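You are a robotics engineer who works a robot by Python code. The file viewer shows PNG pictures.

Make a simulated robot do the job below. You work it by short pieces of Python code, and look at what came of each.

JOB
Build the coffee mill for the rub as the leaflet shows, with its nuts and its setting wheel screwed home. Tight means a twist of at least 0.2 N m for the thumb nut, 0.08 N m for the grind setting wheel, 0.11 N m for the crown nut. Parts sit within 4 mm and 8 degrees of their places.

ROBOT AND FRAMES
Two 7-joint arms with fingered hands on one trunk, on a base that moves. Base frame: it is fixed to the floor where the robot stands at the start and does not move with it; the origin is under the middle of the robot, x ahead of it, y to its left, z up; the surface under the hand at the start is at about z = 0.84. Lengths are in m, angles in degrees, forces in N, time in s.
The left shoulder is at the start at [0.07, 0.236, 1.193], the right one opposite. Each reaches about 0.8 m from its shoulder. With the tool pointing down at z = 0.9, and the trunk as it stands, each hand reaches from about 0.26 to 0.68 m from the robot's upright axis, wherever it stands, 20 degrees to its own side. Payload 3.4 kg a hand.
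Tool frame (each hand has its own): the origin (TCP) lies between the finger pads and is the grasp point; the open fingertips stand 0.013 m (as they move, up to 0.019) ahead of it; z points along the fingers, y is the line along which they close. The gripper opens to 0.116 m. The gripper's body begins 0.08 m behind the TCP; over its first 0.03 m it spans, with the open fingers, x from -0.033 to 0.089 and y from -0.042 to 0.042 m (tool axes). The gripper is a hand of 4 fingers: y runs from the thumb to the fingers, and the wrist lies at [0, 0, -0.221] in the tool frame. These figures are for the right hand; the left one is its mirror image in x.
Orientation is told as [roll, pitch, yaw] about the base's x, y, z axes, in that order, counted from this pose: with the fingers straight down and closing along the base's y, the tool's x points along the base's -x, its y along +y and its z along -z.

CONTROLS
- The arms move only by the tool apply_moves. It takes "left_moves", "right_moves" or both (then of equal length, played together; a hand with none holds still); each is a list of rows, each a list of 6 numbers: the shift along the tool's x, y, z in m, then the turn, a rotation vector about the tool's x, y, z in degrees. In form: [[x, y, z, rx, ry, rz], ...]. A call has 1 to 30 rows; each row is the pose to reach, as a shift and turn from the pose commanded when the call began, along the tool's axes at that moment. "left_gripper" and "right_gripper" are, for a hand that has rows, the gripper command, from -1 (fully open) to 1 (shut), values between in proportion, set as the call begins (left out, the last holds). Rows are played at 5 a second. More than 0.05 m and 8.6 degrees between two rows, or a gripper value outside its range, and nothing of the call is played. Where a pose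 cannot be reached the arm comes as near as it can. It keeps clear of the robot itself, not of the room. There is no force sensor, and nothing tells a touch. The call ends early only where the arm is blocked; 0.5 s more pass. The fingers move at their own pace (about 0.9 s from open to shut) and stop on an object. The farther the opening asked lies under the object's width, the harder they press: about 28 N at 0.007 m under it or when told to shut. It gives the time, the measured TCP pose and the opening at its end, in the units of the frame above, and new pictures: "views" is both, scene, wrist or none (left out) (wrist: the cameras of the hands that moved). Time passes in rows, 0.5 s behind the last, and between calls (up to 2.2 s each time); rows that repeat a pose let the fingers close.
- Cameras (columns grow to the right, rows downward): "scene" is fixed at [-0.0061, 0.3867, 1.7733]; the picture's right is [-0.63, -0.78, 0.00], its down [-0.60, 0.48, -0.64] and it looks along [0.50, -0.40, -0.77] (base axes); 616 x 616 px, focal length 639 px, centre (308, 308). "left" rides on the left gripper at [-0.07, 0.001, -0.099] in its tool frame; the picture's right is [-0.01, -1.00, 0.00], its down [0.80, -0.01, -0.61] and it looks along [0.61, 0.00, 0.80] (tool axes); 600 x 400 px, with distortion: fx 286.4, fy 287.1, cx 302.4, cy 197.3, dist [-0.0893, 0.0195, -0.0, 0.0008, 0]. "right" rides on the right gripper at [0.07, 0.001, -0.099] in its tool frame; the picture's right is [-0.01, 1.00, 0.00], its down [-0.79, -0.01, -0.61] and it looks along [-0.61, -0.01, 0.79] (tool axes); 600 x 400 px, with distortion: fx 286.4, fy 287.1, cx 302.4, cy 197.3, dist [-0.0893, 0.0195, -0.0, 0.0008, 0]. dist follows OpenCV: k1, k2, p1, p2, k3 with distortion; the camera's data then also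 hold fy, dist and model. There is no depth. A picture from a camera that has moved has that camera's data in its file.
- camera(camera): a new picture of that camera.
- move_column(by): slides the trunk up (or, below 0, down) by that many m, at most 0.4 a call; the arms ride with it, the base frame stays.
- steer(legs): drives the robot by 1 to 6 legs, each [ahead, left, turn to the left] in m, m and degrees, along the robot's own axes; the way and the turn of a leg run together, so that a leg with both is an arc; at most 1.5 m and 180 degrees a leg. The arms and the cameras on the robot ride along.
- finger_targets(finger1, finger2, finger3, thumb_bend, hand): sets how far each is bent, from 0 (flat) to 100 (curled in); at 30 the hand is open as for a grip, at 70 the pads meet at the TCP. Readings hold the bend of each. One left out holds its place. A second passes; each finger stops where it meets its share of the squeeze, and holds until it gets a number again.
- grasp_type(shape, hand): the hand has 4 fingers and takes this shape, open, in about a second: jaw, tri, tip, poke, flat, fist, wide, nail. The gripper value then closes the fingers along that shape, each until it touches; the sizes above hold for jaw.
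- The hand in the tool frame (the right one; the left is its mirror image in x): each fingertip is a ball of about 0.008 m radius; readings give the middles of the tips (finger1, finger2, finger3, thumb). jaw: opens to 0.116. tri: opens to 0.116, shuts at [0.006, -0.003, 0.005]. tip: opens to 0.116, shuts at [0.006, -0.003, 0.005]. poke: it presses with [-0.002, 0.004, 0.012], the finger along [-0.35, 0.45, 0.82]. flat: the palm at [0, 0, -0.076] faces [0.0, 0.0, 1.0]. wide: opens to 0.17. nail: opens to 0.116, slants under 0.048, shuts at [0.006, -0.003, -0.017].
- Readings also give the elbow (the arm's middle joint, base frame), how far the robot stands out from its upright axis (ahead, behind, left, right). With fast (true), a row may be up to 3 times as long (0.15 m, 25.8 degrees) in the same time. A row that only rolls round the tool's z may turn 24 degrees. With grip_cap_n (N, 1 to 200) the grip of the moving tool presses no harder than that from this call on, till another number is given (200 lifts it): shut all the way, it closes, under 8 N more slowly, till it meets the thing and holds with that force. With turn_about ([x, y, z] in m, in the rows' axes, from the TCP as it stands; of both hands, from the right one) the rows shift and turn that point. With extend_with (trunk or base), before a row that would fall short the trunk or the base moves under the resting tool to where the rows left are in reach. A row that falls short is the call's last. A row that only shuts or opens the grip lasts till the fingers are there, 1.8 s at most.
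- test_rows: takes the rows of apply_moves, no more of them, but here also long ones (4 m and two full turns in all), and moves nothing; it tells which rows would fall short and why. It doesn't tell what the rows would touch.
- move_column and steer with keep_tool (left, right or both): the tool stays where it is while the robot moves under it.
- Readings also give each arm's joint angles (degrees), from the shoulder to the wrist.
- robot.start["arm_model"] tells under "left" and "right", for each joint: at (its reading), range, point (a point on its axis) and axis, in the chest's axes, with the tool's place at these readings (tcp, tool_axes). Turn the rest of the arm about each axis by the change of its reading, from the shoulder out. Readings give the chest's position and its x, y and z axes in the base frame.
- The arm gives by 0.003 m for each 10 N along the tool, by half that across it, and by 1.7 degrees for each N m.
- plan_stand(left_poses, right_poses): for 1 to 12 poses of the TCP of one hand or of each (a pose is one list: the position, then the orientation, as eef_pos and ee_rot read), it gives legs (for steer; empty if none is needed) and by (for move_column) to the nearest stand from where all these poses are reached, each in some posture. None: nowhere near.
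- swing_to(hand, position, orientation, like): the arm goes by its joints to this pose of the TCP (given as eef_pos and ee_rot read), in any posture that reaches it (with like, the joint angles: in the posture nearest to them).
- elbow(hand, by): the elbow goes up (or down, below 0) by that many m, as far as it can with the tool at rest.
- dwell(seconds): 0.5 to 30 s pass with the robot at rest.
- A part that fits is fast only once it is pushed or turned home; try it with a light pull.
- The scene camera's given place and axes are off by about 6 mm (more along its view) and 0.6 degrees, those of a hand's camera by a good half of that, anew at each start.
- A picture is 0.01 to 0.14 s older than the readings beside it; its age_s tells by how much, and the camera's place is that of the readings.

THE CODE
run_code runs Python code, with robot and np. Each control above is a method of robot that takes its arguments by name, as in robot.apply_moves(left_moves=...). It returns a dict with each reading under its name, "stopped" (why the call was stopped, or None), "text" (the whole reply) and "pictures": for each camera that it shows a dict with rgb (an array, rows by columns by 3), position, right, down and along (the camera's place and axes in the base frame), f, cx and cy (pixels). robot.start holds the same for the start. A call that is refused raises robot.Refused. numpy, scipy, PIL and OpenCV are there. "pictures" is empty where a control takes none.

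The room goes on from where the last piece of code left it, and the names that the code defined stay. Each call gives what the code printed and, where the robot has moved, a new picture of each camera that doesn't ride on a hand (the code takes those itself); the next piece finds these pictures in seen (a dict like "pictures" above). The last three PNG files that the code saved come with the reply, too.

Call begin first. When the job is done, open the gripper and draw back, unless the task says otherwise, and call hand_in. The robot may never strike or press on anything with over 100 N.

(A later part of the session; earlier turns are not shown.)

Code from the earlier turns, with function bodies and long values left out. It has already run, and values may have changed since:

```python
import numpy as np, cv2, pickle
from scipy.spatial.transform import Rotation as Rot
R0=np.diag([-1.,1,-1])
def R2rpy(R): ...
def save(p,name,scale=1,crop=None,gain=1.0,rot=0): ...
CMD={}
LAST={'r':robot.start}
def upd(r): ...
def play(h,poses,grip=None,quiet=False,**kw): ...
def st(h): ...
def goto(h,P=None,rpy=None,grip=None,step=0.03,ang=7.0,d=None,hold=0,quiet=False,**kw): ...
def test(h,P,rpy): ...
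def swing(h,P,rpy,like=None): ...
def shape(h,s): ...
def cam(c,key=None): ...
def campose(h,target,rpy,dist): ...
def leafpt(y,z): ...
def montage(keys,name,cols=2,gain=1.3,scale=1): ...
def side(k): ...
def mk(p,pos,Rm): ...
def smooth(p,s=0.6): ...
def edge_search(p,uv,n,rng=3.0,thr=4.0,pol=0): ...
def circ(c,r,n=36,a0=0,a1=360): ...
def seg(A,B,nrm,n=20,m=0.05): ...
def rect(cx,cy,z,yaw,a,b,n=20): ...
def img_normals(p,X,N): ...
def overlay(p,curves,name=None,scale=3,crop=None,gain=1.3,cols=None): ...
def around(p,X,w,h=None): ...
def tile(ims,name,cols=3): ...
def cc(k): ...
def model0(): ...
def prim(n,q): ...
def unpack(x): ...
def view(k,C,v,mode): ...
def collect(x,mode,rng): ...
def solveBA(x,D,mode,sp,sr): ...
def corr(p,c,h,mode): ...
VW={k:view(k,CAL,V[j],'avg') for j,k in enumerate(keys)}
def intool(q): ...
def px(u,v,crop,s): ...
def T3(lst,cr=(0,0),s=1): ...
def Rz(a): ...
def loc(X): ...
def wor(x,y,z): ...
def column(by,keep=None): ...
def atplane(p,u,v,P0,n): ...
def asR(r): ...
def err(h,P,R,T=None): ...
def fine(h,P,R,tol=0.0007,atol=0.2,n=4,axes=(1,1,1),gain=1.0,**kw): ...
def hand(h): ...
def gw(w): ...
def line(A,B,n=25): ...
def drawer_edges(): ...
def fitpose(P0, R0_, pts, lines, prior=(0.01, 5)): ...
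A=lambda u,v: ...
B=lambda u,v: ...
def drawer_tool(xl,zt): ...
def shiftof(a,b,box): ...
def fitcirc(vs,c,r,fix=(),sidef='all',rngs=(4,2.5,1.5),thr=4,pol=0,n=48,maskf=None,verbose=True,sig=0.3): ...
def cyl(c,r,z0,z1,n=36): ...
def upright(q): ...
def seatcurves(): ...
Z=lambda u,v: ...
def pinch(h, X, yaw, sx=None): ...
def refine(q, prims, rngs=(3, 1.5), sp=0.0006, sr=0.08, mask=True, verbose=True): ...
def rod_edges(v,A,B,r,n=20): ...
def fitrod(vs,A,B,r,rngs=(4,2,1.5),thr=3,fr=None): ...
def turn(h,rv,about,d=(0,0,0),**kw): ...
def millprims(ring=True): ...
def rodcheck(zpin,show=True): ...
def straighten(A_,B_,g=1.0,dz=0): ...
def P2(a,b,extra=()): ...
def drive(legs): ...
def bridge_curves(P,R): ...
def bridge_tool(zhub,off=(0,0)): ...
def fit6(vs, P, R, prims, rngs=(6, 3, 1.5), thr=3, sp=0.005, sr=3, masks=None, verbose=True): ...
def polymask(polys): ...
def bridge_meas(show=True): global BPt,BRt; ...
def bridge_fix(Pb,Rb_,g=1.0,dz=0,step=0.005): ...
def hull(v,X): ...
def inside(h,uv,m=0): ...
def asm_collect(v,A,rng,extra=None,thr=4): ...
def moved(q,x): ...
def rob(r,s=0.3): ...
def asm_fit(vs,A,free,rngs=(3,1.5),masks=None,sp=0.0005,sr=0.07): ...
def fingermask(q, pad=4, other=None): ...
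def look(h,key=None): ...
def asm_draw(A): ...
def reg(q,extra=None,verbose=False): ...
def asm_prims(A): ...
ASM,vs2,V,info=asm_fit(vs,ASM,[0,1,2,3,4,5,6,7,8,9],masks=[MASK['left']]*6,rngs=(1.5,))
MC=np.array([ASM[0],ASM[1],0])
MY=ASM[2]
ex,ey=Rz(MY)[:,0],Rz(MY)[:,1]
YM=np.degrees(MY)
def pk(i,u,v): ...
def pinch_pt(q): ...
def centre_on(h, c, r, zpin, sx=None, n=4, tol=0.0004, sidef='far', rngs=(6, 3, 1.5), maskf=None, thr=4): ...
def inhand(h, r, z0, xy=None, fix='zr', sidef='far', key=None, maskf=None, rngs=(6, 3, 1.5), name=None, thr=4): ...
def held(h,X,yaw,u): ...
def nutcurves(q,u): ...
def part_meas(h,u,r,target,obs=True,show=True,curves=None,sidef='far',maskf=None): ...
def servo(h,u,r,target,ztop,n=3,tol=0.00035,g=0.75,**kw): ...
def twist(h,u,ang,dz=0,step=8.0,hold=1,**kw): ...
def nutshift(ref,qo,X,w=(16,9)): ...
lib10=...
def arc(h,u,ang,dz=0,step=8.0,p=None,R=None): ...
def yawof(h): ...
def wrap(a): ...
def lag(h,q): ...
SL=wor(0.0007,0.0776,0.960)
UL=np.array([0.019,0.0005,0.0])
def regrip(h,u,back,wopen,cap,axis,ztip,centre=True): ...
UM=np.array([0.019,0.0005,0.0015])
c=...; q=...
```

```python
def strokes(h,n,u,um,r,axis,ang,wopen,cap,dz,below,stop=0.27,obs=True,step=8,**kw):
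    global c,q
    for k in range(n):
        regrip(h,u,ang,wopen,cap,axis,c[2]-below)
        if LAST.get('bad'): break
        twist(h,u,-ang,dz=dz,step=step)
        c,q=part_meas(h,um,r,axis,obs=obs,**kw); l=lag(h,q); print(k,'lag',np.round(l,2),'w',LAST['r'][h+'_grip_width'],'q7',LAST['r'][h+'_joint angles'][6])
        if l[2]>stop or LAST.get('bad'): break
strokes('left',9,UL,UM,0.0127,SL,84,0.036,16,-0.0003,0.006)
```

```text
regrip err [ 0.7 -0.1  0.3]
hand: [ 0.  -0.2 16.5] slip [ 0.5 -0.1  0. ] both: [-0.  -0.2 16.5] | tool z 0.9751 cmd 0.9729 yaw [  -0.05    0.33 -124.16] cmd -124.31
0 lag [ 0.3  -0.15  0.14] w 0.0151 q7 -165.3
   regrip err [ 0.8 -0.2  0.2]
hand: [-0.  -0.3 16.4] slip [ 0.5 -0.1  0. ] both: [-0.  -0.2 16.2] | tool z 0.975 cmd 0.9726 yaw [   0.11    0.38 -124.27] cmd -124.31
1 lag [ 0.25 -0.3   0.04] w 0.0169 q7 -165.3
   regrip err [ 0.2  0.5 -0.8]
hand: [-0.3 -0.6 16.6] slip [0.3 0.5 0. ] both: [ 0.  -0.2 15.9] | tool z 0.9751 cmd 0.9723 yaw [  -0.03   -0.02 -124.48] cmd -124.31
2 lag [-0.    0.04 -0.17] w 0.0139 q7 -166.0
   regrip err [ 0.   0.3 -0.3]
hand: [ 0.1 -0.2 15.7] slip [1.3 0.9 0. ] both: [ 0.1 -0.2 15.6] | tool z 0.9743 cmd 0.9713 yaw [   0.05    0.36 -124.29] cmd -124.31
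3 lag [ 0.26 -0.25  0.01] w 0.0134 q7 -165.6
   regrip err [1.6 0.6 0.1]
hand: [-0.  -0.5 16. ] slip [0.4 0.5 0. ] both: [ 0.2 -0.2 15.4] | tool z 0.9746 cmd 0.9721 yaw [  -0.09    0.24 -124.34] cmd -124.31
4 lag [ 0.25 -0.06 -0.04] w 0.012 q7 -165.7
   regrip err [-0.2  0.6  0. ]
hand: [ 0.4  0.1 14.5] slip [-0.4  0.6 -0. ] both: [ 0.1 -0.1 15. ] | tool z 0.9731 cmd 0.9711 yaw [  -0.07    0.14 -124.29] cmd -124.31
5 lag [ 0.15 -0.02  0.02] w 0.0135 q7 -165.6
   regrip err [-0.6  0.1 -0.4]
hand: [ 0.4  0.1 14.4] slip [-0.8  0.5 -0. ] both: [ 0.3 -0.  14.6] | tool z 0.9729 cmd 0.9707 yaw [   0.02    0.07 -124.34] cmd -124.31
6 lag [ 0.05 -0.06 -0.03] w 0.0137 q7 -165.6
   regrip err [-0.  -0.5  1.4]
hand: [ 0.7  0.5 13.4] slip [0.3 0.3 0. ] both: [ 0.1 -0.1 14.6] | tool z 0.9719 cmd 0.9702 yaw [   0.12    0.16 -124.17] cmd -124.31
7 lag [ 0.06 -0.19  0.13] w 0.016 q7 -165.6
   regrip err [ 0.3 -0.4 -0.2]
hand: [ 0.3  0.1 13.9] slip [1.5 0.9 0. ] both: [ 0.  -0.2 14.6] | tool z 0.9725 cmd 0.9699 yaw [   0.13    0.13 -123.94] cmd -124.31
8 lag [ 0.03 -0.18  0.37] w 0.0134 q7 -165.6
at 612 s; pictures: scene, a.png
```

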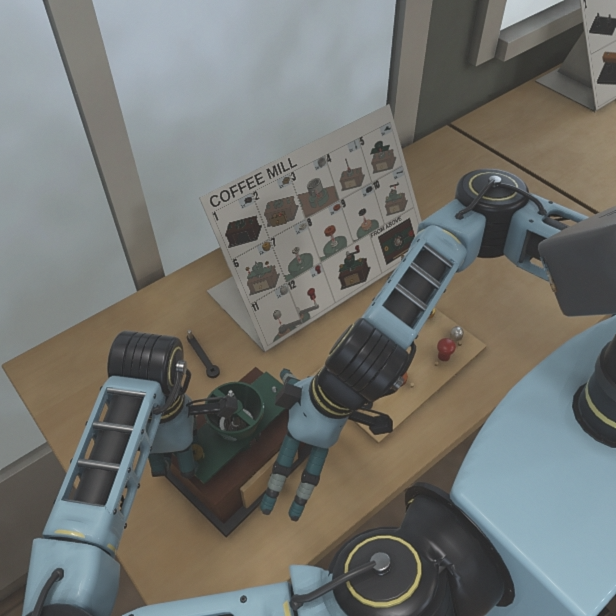

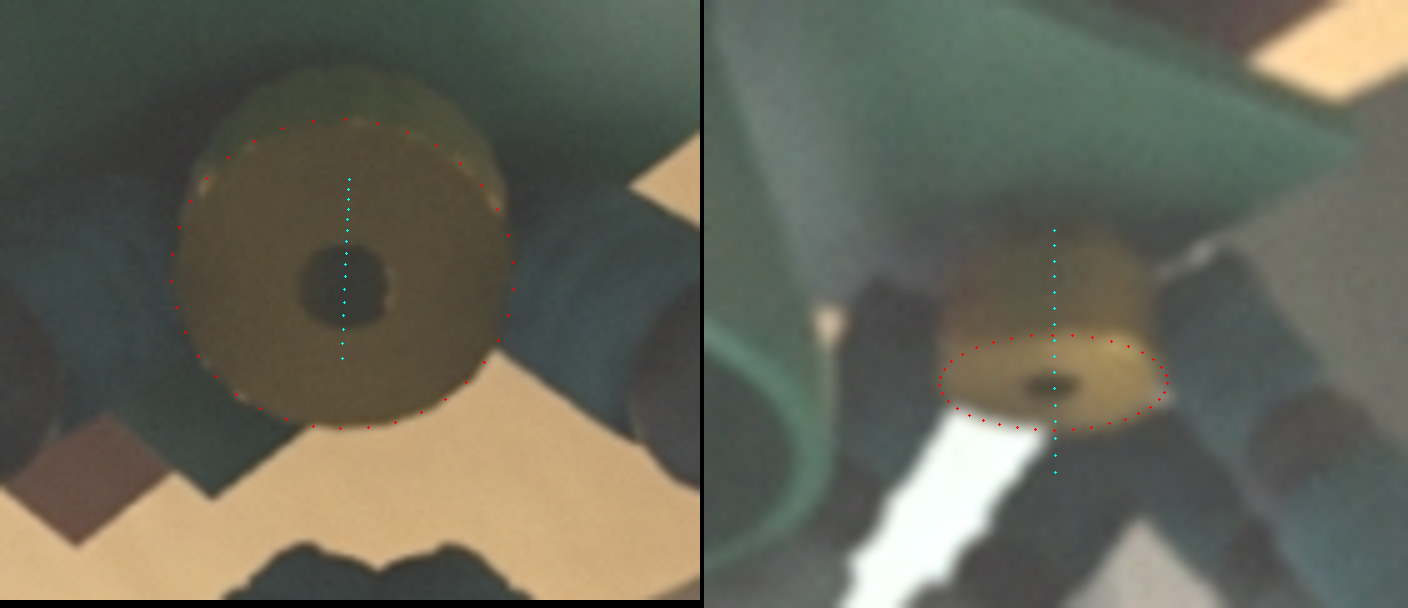

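```python
def knurl(q,c,r,Ns=(16,18,20,22,24),amin=None):
    X,N=circ(c,r,240); f=((q['position']-X)*N).sum(1)/np.linalg.norm(q['position']-X,axis=1); m=f<-0.12
    uv,nn=img_normals(q,X[m],N[m]); e,ok,b=edge_search(q,uv,nn,1.5,14); d=((e-uv)*nn).sum(1)[ok]; a=np.arctan2(N[m][ok,1],N[m][ok,0]); out=[]
    for n in Ns:
        A=np.stack([np.cos(n*a),np.sin(n*a),np.ones_like(a),np.cos(a),np.sin(a),np.cos(2*a),np.sin(2*a)],1); s=np.linalg.lstsq(A,d,rcond=None)[0]
        out.append((n,round(np.hypot(s[0],s[1]),2),round(np.degrees(np.arctan2(s[1],s[0]))/n,1)))
    return len(d),out
print(knurl(q,c,0.0127))
# spring-back of the wrist when the fingers open
goto('left',grip=gw(0.036),hold=6,quiet=True); q=reg(look('left')); print('open lag',lag('left',q),LAST['r']['left_joint angles'][6]); 
f=fitcirc([q],c,0.0127,fix='zr',sidef='far',rngs=(2,1.5),verbose=False); print(knurl(q,f[:3],0.0127))
regrip('left',UL,48,0.036,200,SL,c[2]-0.0065); hand('left')
ims=[]
for k in range(7):
    if k: twist('left',UL,-7,step=3.5,hold=0)
    q=reg(look('left')); f=fitcirc([q],c,0.0127,fix='zr',sidef='far',rngs=(2,1.5),verbose=False)
    l=lag('left',q); print(k,round(yawof('left'),1),'lag',np.round(l,2),'read',np.round(wrap(LAST['r']['left_ee_rot'][2]-yawof('left')),2),knurl(q,f[:3],0.0127))
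    ims.append(overlay(q,[],None,4,crop=(240,95,360,190),gain=1.8))
    if l[2]>0.8: break
tile(ims,'a.png',3); hand('left')
```

```text
(53, [(16, np.float64(0.1), np.float64(-4.6)), (18, np.float64(0.07), np.float64(8.9)), (20, np.float64(0.15), np.float64(0.6)), (22, np.float64(0.15), np.float64(7.8)), (24, np.float64(0.07), np.float64(-2.5))])
open lag [ 0.035  -0.0556  0.3929] -165.5
(68, [(16, np.float64(0.06), np.float64(-6.2)), (18, np.float64(0.11), np.float64(6.0)), (20, np.float64(0.16), np.float64(-0.6)), (22, np.float64(0.14), np.float64(-8.0)), (24, np.float64(0.03), np.float64(7.4))])
   regrip err [-0.1 -0.1 -0.2]
  left w 0.0137 bend [63.0, 71.0, 72.0, 63.0] tips mm [[-18.9, 18.7, 4.2], [19.5, 6.3, 4.5], [18.2, -2.2, 3.4], [-18.9, -15.8, 2.3]]
0 -76.3 lag [ 0.7  -0.24  0.04] read 0.01 (88, [(16, np.float64(0.08), np.float64(6.4)), (18, np.float64(0.04), np.float64(-9.9)), (20, np.float64(0.13), np.float64(-0.3)), (22, np.float64(0.03), np.float64(8.0)), (24, np.float64(0.04), np.float64(6.5))])
1 -83.3 lag [ 0.38 -0.03  0.35] read 0.41 (88, [(16, np.float64(0.07), np.float64(2.4)), (18, np.float64(0.03), np.float64(-3.5)), (20, np.float64(0.14), np.float64(-7.6)), (22, np.float64(0.04), np.float64(1.0)), (24, np.float64(0.06), np.float64(2.1))])
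2 -90.3 lag [ 0.4  -0.2   0.14] read 0.11 (84, [(16, np.float64(0.06), np.float64(-10.4)), (18, np.float64(0.06), np.float64(-8.6)), (20, np.float64(0.15), np.float64(3.1)), (22, np.float64(0.09), np.float64(-4.1)), (24, np.float64(0.04), np.float64(-2.5))])
3 -97.3 lag [ 0.55 -0.13  0.25] read 0.21 (80, [(16, np.float64(0.1), np.float64(5.2)), (18, np.float64(0.04), np.float64(3.5)), (20, np.float64(0.18), np.float64(-4.9)), (22, np.float64(0.04), np.float64(6.4)), (24, np.float64(0.08), np.float64(3.0))])
4 -104.3 lag [0.35 0.09 0.31] read 0.31 (74, [(16, np.float64(0.03), np.float64(-3.8)), (18, np.float64(0.07), np.float64(-8.6)), (20, np.float64(0.07), np.float64(6.5)), (22, np.float64(0.11), np.float64(-1.6)), (24, np.float64(0.02), np.float64(-0.3))])
5 -111.3 lag [ 0.52 -0.24  0.3 ] read 0.31 (68, [(16, np.float64(0.08), np.float64(-9.2)), (18, np.float64(0.07), np.float64(8.0)), (20, np.float64(0.15), np.float64(-1.0)), (22, np.float64(0.07), np.float64(7.7)), (24, np.float64(0.05), np.float64(4.8))])
6 -118.3 lag [ 0.2  -0.08 -0.02] read 0.01 (60, [(16, np.float64(0.05), np.float64(9.6)), (18, np.float64(0.1), np.float64(-2.1)), (20, np.float64(0.05), np.float64(-8.2)), (22, np.float64(0.12), np.float64(2.6)), (24, np.float64(0.08), np.float64(-6.0))])
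  left w 0.0136 bend [63.0, 71.0, 72.0, 63.0] tips mm [[-18.9, 18.7, 4.2], [19.5, 6.3, 4.5], [18.2, -2.2, 3.4], [-18.5, -16.2, 2.8]]
at 627 s; pictures: scene, a.png
```

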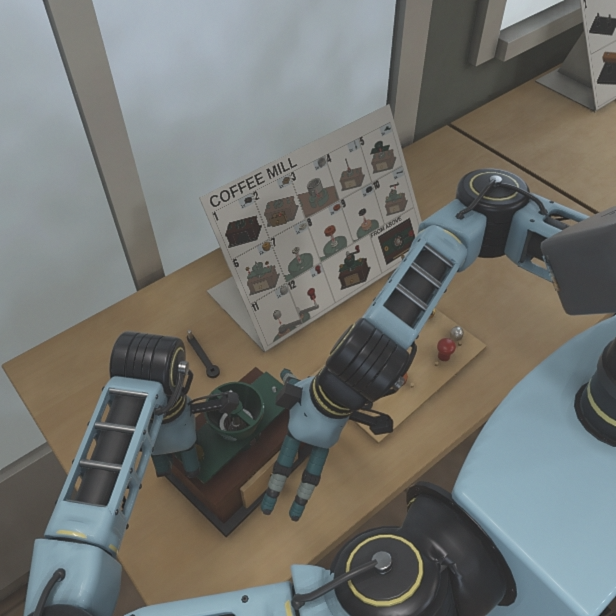

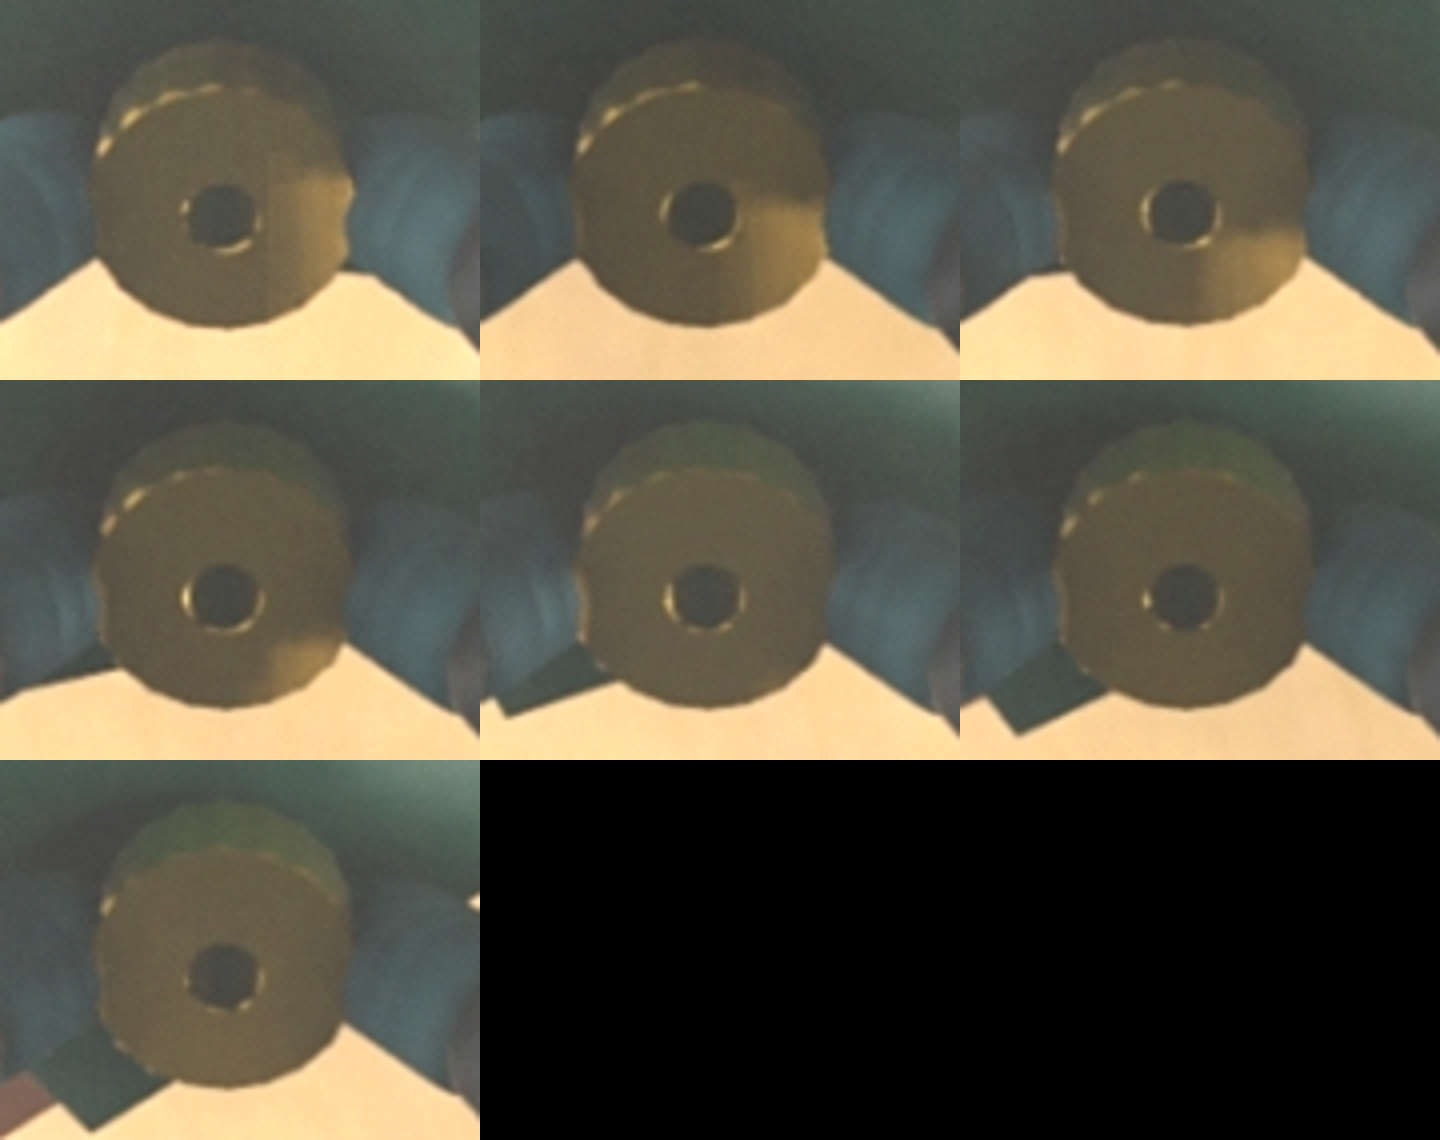

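```python
def phase(q,c,r,n=20):
    k,o=knurl(q,c,r,(n,)); return o[0][2],o[0][1],k
def tstroke(h,u,r,ang,sub,dz,c,n=20,step=7,stopslip=4.0,show=None):
    # turn clockwise in pieces; report slip of the part against the hand from its knurl
    per=360/n; out=[]; tot=0; ims=[]
    for k in range(int(round(ang/sub))+1):
        if k: twist(h,u,-sub,dz=dz*sub/ang,step=step,hold=0)
        q=reg(look(h,'ts')); f=fitcirc([q],c,r,fix='zr',sidef='far',rngs=(3,1.5),verbose=False); ph,am,m=phase(q,f[:3],r,n); yw=R2rpy(q['T'][1])[2]
        if k:
            s=((ph-ph0)-wrap(yw-yw0)+per/2)%per-per/2; tot+=s; out.append('%.1f(a%.2f l%.2f)'%(s,am,lag(h,q)[2]))
        ph0,yw0=ph,yw
        if show: ims.append(overlay(q,[],None,4,crop=around(q,c,60,48),gain=1.7))
        if LAST.get('bad') or (k and abs(s)>stopslip): break
    if show: tile(ims,show,3)
    print('   slip:',' '.join(out)); return (k>0 and abs(s)>stopslip),k*sub
def back_to(h,yaw): return wrap(yaw-yawof(h))
for k in range(8):
    regrip('left',UL,back_to('left',-40.3),0.036,16,SL,c[2]-0.0065)
    if LAST.get('bad'): break
    sl,a=tstroke('left',UL,0.0127,84,28,-0.0003,c)
    if sl: print('SLIP at',a); break
    c,q=part_meas('left',UM,0.0127,SL)
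```

```text
regrip err [ 0.2 -0.3 -0.1]
   slip: 1.0(a0.18 l0.18) 0.1(a0.15 l0.25) 0.8(a0.12 l0.21)
hand: [ 0.3 -0.1 13.8] slip [1.3 0.9 0. ] both: [ 0.2 -0.1 14. ] | tool z 0.9724 cmd 0.97 yaw [  -0.19    0.23 -124.09] cmd -124.3
   regrip err [-0.1 -0.3 -0.7]
   slip: 3.3(a0.10 l-0.07) 0.8(a0.15 l0.12) 0.4(a0.14 l-0.10)
hand: [ 0.1 -0.2 14. ] slip [0.3 0.5 0. ] both: [ 0.1 -0.1 13.8] | tool z 0.9727 cmd 0.9697 yaw [   0.09    0.4  -124.4 ] cmd -124.3
   regrip err [ 0.   0.3 -0.1]
   slip: -0.7(a0.12 l-0.04) 1.1(a0.15 l0.01) 0.7(a0.14 l0.10)
hand: [ 0.6  0.3 12.8] slip [-0.7  0.6 -0. ] both: [ 0.2 -0.1 13.6] | tool z 0.9713 cmd 0.9689 yaw [   0.01    0.1  -124.2 ] cmd -124.3
   regrip err [0.6 0.  0.7]
   slip: 1.3(a0.11 l-0.01) 0.3(a0.18 l0.43) 0.3(a0.12 l-0.08)
hand: [ 0.3  0.1 12.9] slip [0.2 0.4 0. ] both: [ 0.1 -0.1 13.4] | tool z 0.9715 cmd 0.9689 yaw [  -0.31    0.31 -124.38] cmd -124.3
   regrip err [ 0.7 -0.4  0.8]
   slip: 2.9(a0.13 l0.14) 0.1(a0.13 l0.37) 1.8(a0.09 l0.35)
hand: [ 0.5  0.2 12.5] slip [1.2 0.5 0. ] both: [ 0.1 -0.3 13.4] | tool z 0.9711 cmd 0.9689 yaw [   0.12    0.39 -123.95] cmd -124.3
   regrip err [-0.6  0.6  0. ]
   slip: -5.6(a0.12 l0.45)
SLIP at 28
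at 699 s; pictures: scene, a.png
```

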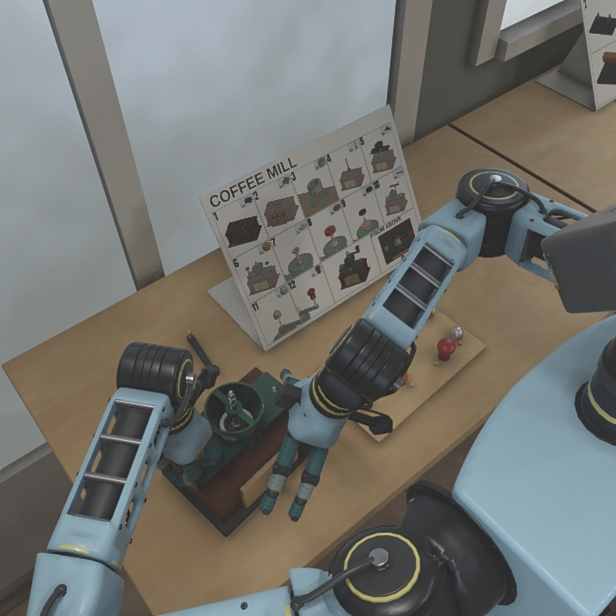

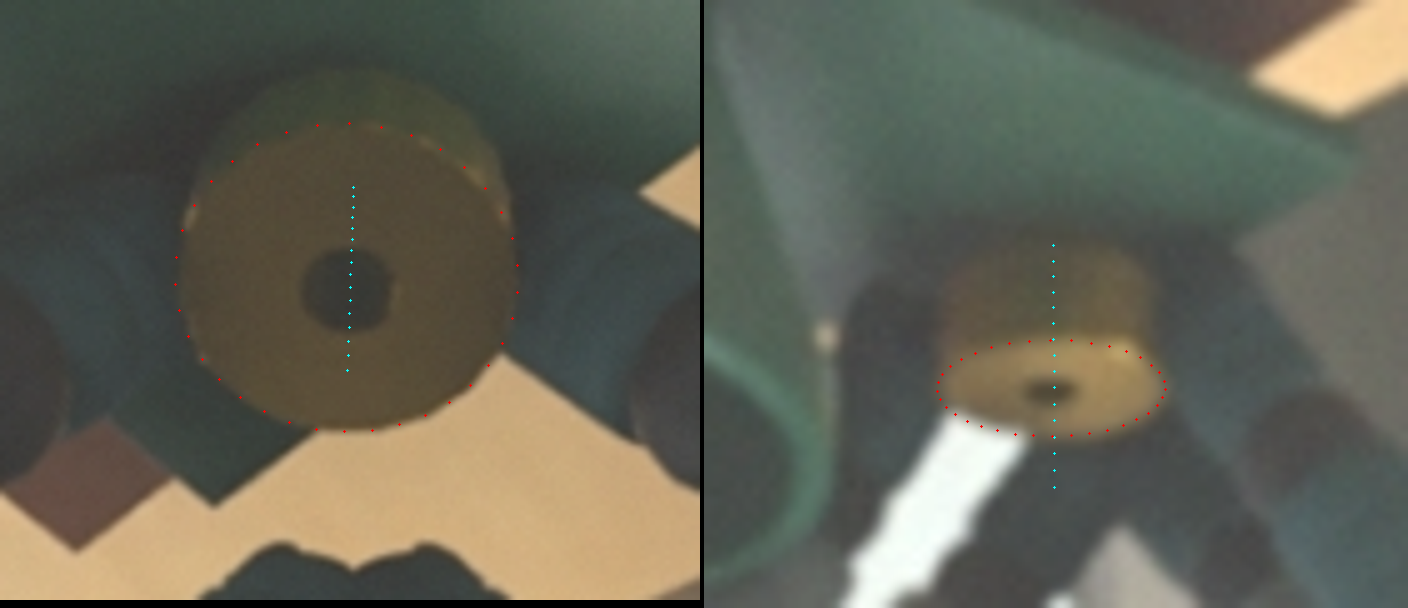

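```python
regrip('left',UL,back_to('left',-45),0.036,200,SL,c[2]-0.006); hand('left')
sl,a=tstroke('left',UL,0.0127,66,6,0,c,step=3,stopslip=99,show='b.png'); hand('left')
c,q=part_meas('left',UM,0.0127,SL)
```

```text
regrip err [0.  0.2 1. ]
  left w 0.0127 bend [63.0, 71.0, 72.0, 63.0] tips mm [[-18.6, 18.7, 3.8], [19.6, 7.4, 5.1], [18.4, -2.7, 5.1], [-18.1, -17.2, 3.7]]
   slip: 4.4(a0.15 l0.29) 3.5(a0.12 l0.47) -0.6(a0.10 l0.53) 2.2(a0.15 l0.51) 1.5(a0.14 l0.53) 0.5(a0.14 l0.75) -0.4(a0.15 l0.81) 2.7(a0.20 l0.51) 5.1(a0.17 l0.57) 3.5(a0.11 l0.60) 2.1(a0.11 l0.56)
  left w 0.0129 bend [63.0, 71.0, 72.0, 63.0] tips mm [[-19.2, 17.9, 4.5], [19.5, 5.3, 4.3], [19.3, -2.4, 4.4], [-18.6, -16.3, 4.4]]
hand: [ 0.7 -0.6 12.3] slip [-0.9  0.5 -0. ] both: [ 0.2 -1.2 13.4] | tool z 0.9709 cmd 0.9685 yaw [  -0.1     0.29 -110.43] cmd -111.0
at 714 s; pictures: scene, b.png, a.png
```

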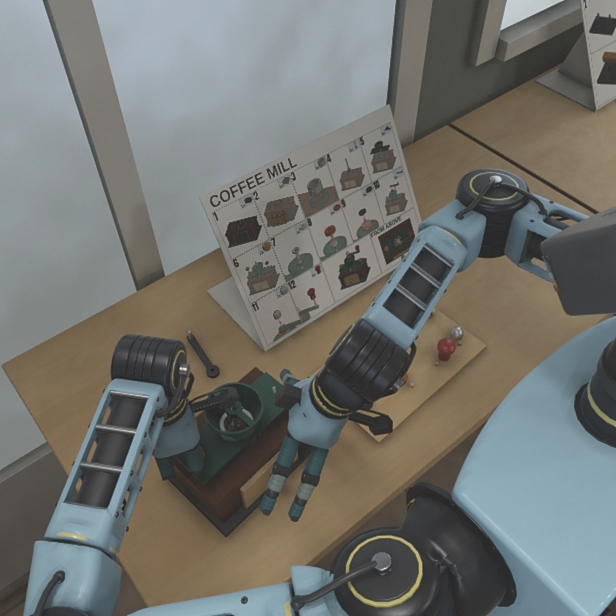

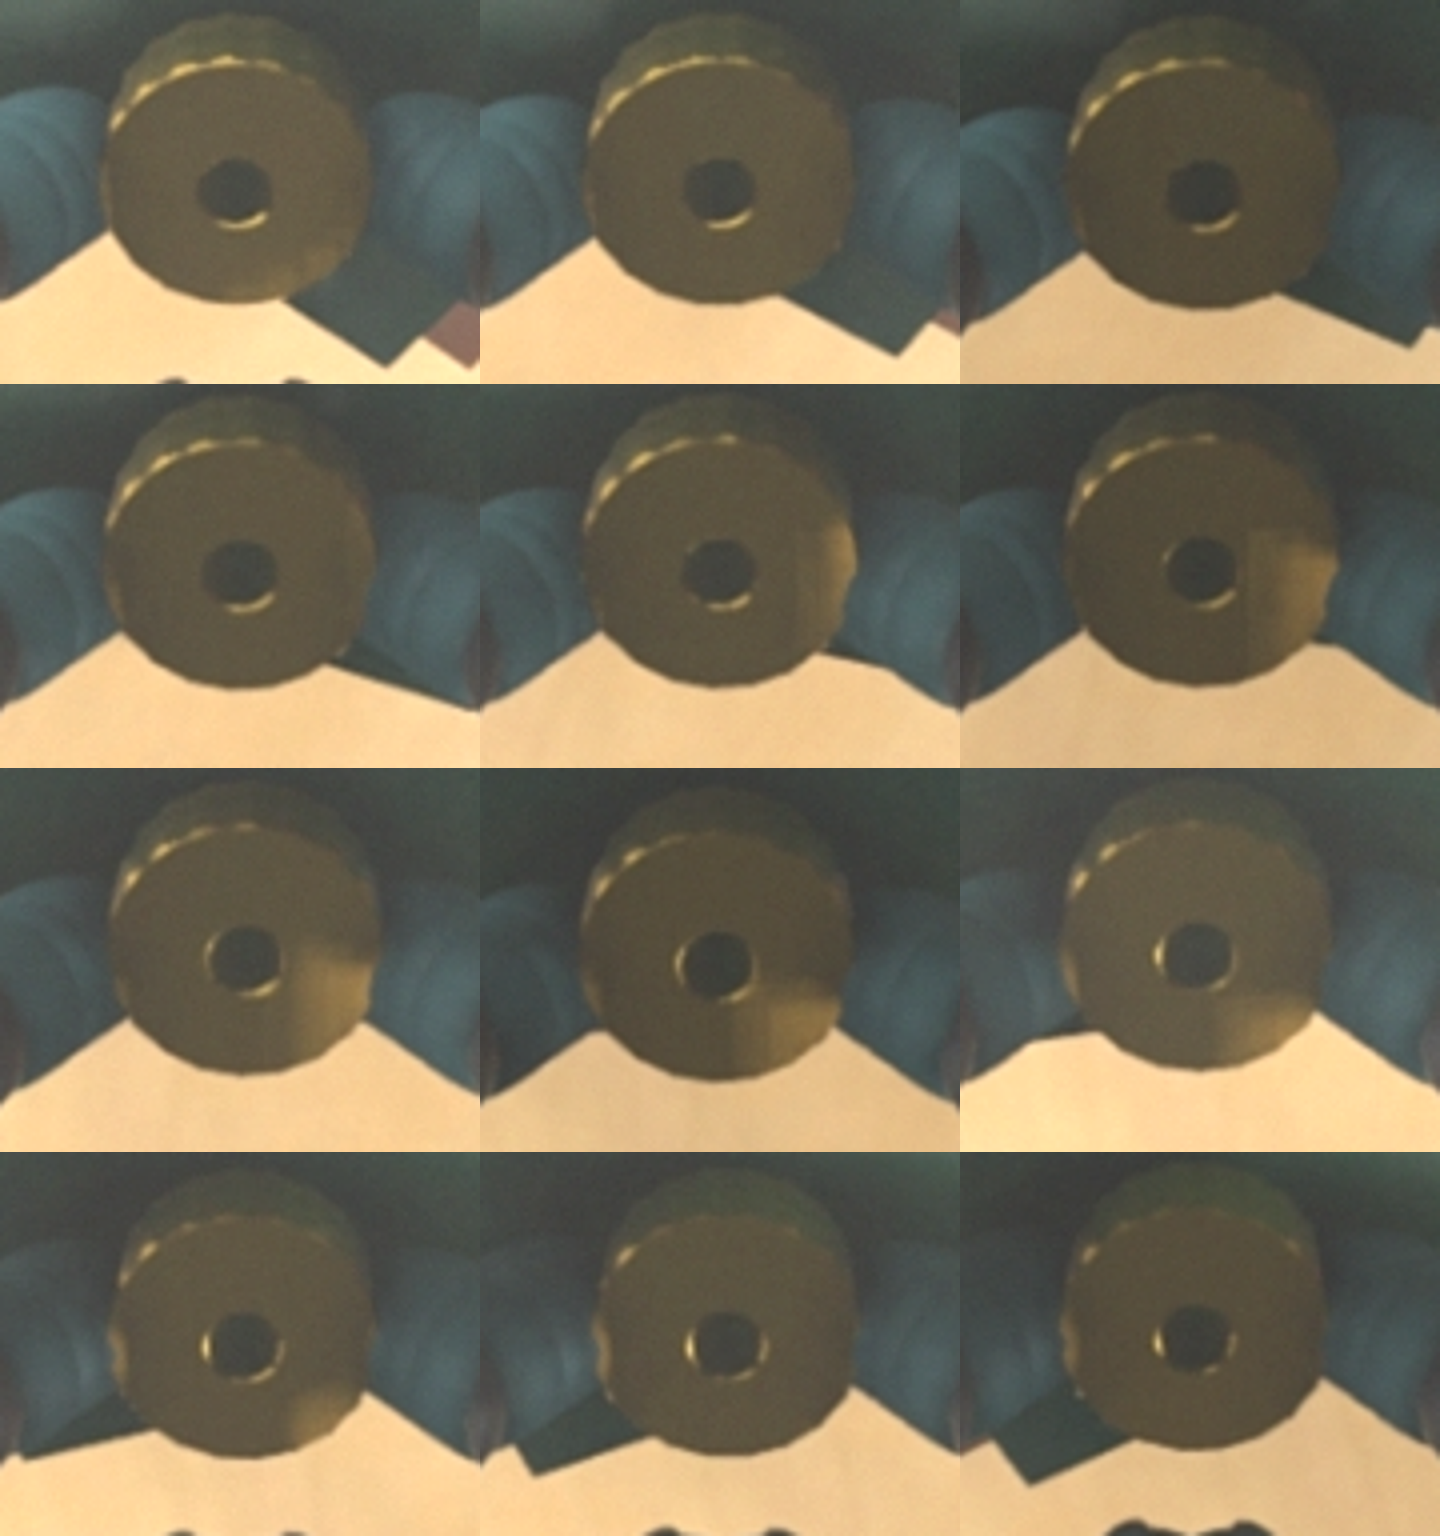

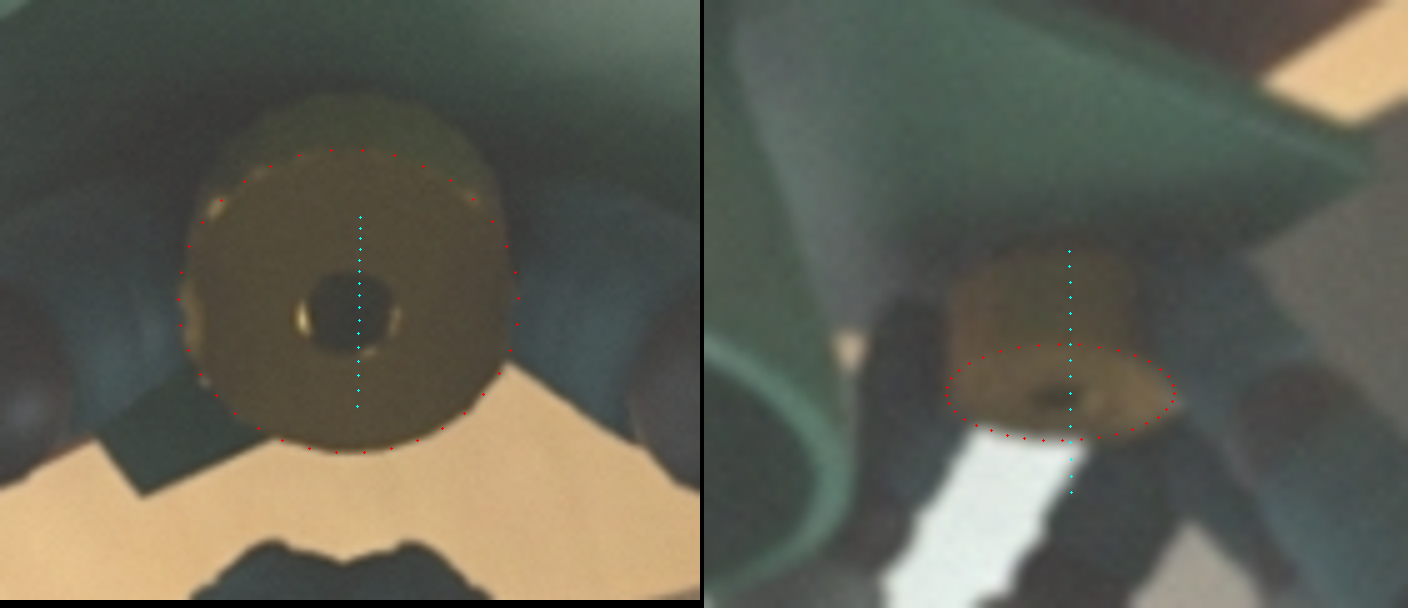

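```python
goto('left',grip=gw(0.036),hold=6,quiet=True)
c,q=part_meas('left',UM,0.0127,SL); print('open lag',lag('left',q),phase(q,fitcirc([q],c,0.0127,fix='zr',sidef='far',rngs=(2,1.5),verbose=False)[:3],0.0127))
regrip('left',UL,back_to('left',-58),0.036,200,SL,c[2]-0.006); hand('left')
sl,a=tstroke('left',UL,0.0127,42,6,0,c,step=3,stopslip=99,show='b.png'); hand('left')
goto('left',grip=gw(0.036),hold=6,quiet=True)
c,q=part_meas('left',UM,0.0127,SL); print('open lag',lag('left',q))
```

```text
hand: [ 0.4  0.7 11.7] slip [-1.1  0.4 -0. ] both: [-0.2 -0.6 13.7] | tool z 0.9703 cmd 0.9685 yaw [  -0.07    0.28 -110.84] cmd -111.0
open lag [ 0.2884 -0.0397  0.1619] (np.float64(8.0), np.float64(0.2), 76)
   regrip err [ 0.6  0.5 -0.3]
  left w 0.0136 bend [63.0, 72.0, 71.0, 63.0] tips mm [[-19.1, 18.1, 3.7], [18.7, 2.8, 3.9], [18.6, -6.1, 4.3], [-18.9, -16.3, 3.2]]
   slip: 6.3(a0.14 l0.55) 5.7(a0.15 l0.53) 3.0(a0.12 l0.37) 4.0(a0.12 l0.63) 3.4(a0.16 l0.50) 2.5(a0.21 l0.62) 3.0(a0.11 l0.70)
  left w 0.0135 bend [63.0, 72.0, 71.0, 63.0] tips mm [[-19.6, 18.6, 3.7], [18.7, 2.8, 3.9], [18.6, -6.1, 4.3], [-20.1, -15.9, 3.4]]
hand: [-0.3 -0.6 12.2] slip [0. 1. 0.] both: [-0.6 -1.7 13.9] | tool z 0.9708 cmd 0.9702 yaw [ -0.13   0.26 -99.81] cmd -100.0
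open lag [0.2794 0.0858 0.1899]
at 731 s; pictures: scene, b.png, a.png
```

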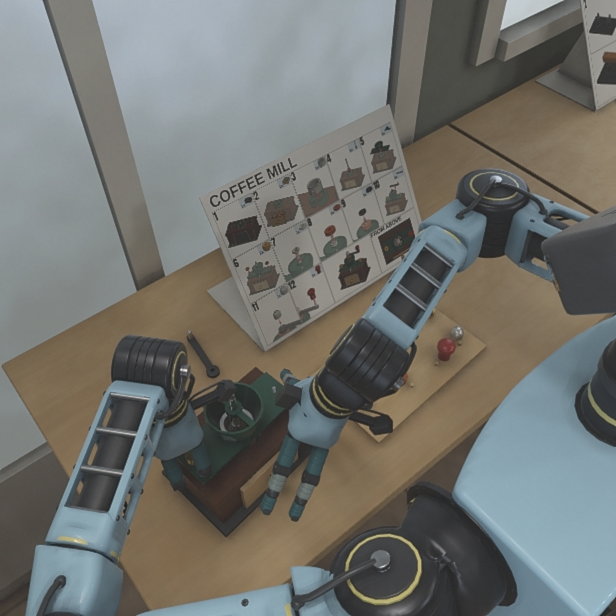

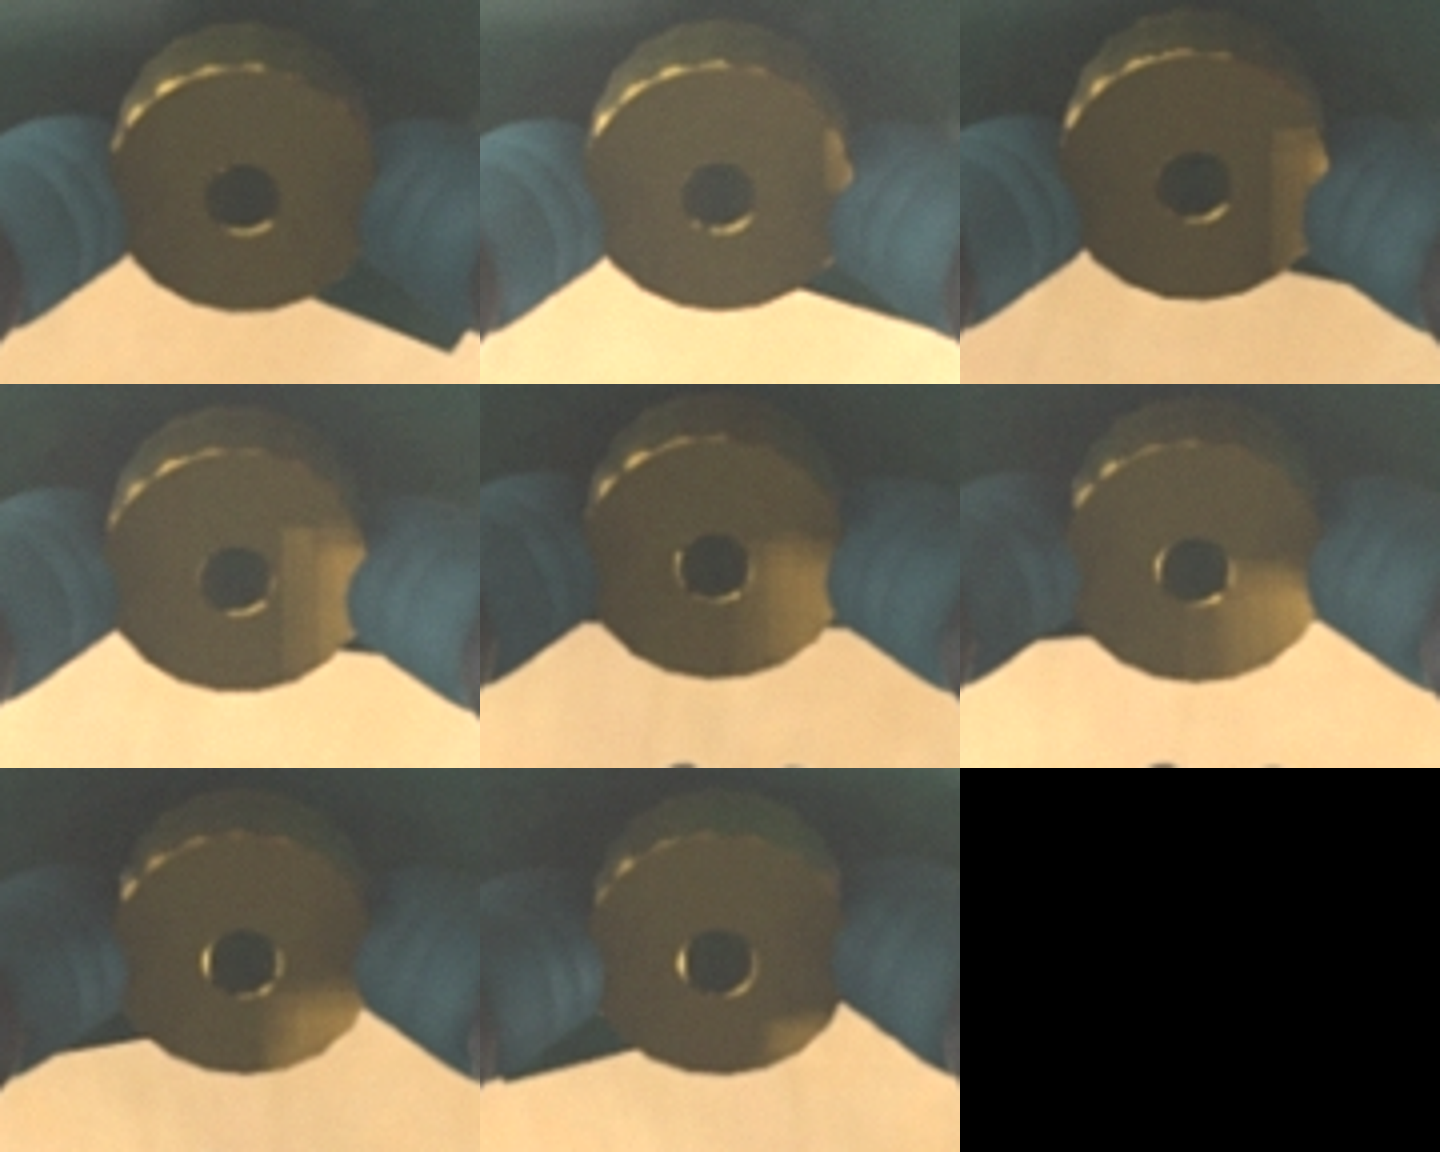

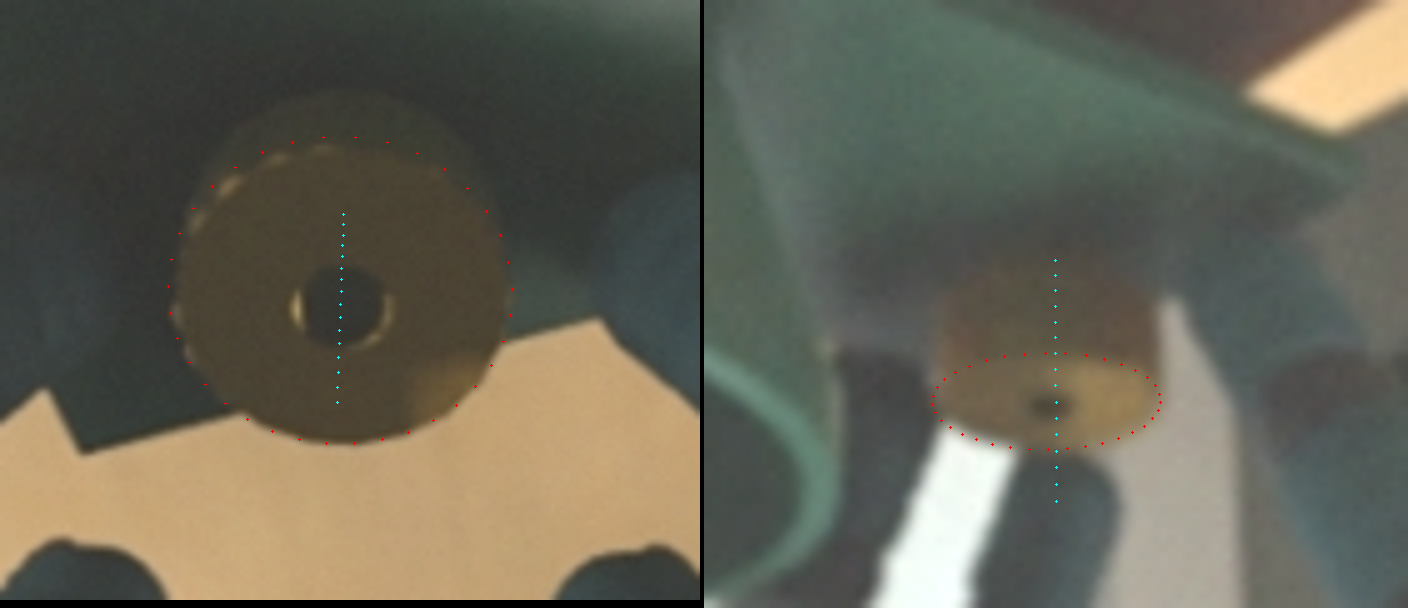

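```python
goto('left',d=[0,0,0.06],step=0.012,quiet=True)
goto('left',[0.43,0.29,1.08],[0,0,-40],quiet=True); shape('left','wide')
qr=look('right','as_r0')
goto('right',d=[-0.01,-0.06,0.05],quiet=True)
goto('right',[0.40,-0.20,1.05],[0,0,110],quiet=True)
vs=[]
for i,(t,rpy,d) in enumerate([(wor(0,0,0.96),[0,-20,YM],0.26),(wor(0,0,0.96),[0,-5,YM+70],0.27),(wor(0,0,0.96),[0,0,YM+125],0.27)]):
    P=campose('left',t,rpy,d); P[2]=max(P[2],1.075)
    goto('left',P,rpy,hold=2,quiet=True); vs.append(look('left','as%d'%i))
def refit(vs,rngs=(5,2.5,1.5)):
    global ASM,MC,MY,ex,ey,YM
    old=ASM.copy(); ASM,v2,V,info=asm_fit(vs,ASM,[0,1,2],masks=[fingermask(v) for v in vs],rngs=rngs)
    MC=np.array([ASM[0],ASM[1],0]); MY=ASM[2]; ex,ey=Rz(MY)[:,0],Rz(MY)[:,1]; YM=np.degrees(MY)
    print('mill',ASM[:2],YM,'moved mm',np.round((ASM[:2]-old[:2])*1000,1),'deg',round(np.degrees(ASM[2]-old[2]),2),info); return v2
v2=refit(vs+[qr])
f=fitcirc(v2[:3],wor(0,0.078,0.9735),0.0127,fix='r',sidef='far'); print(loc(f[:3]))
tile([overlay(v,[asm_draw(ASM),circ(f[:3],f[3])[0]],None,3,around(v,wor(0,0,0.96),115)) for v in v2],'a.png',2)
```

```text
mill [0.4322 0.1711] 7.526975221972188 moved mm [-0.5  1. ] deg -0.17 (507, np.float64(0.17))
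  circ [0.423  0.2471 0.9732 0.0127] n 84 med 0.15
[0.0008 0.0765 0.9732]
at 747 s; pictures: scene, a.png
```

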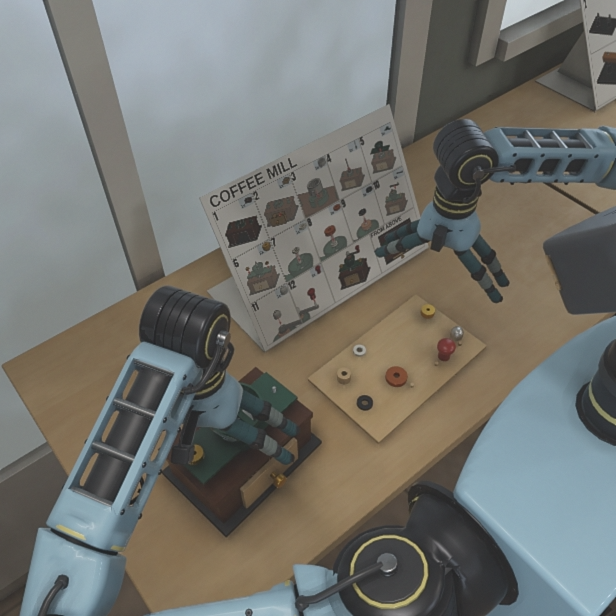

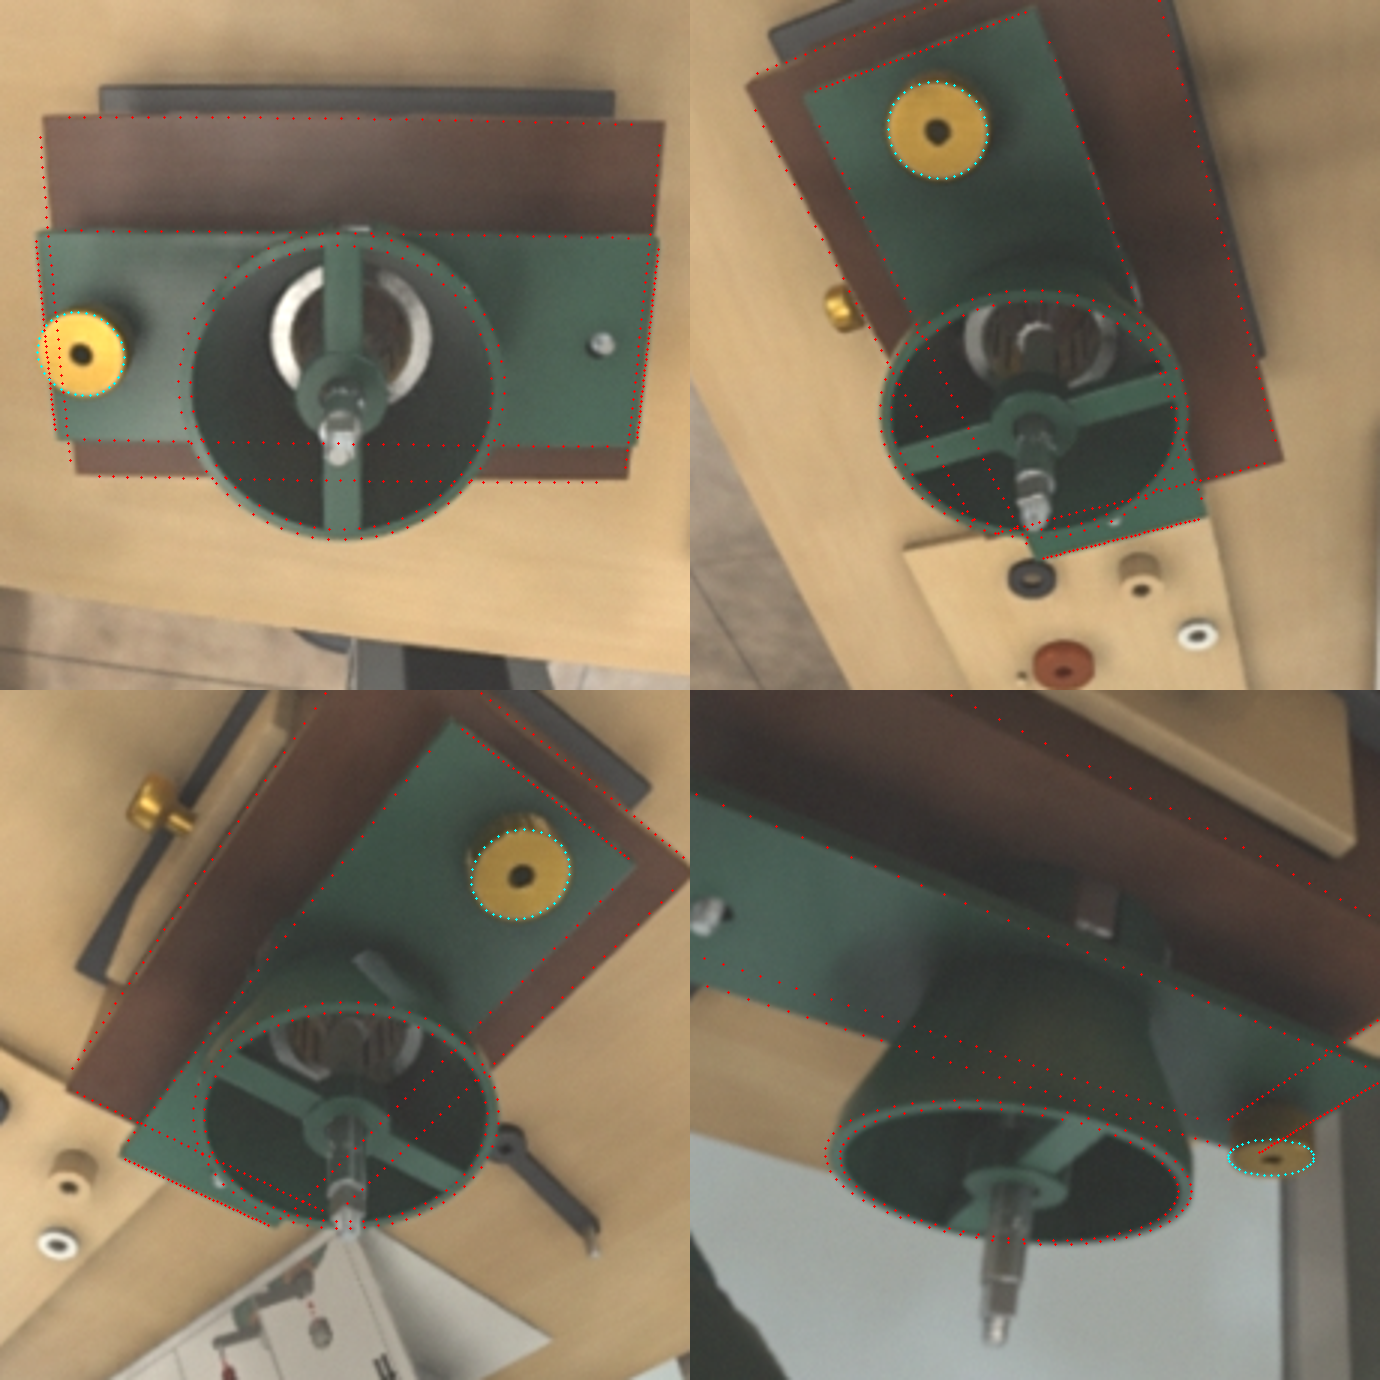

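```python
import glob
p=cam('scene'); save(p,'a.png',1.6)
```

```text
at 747 s; pictures: a.png
```

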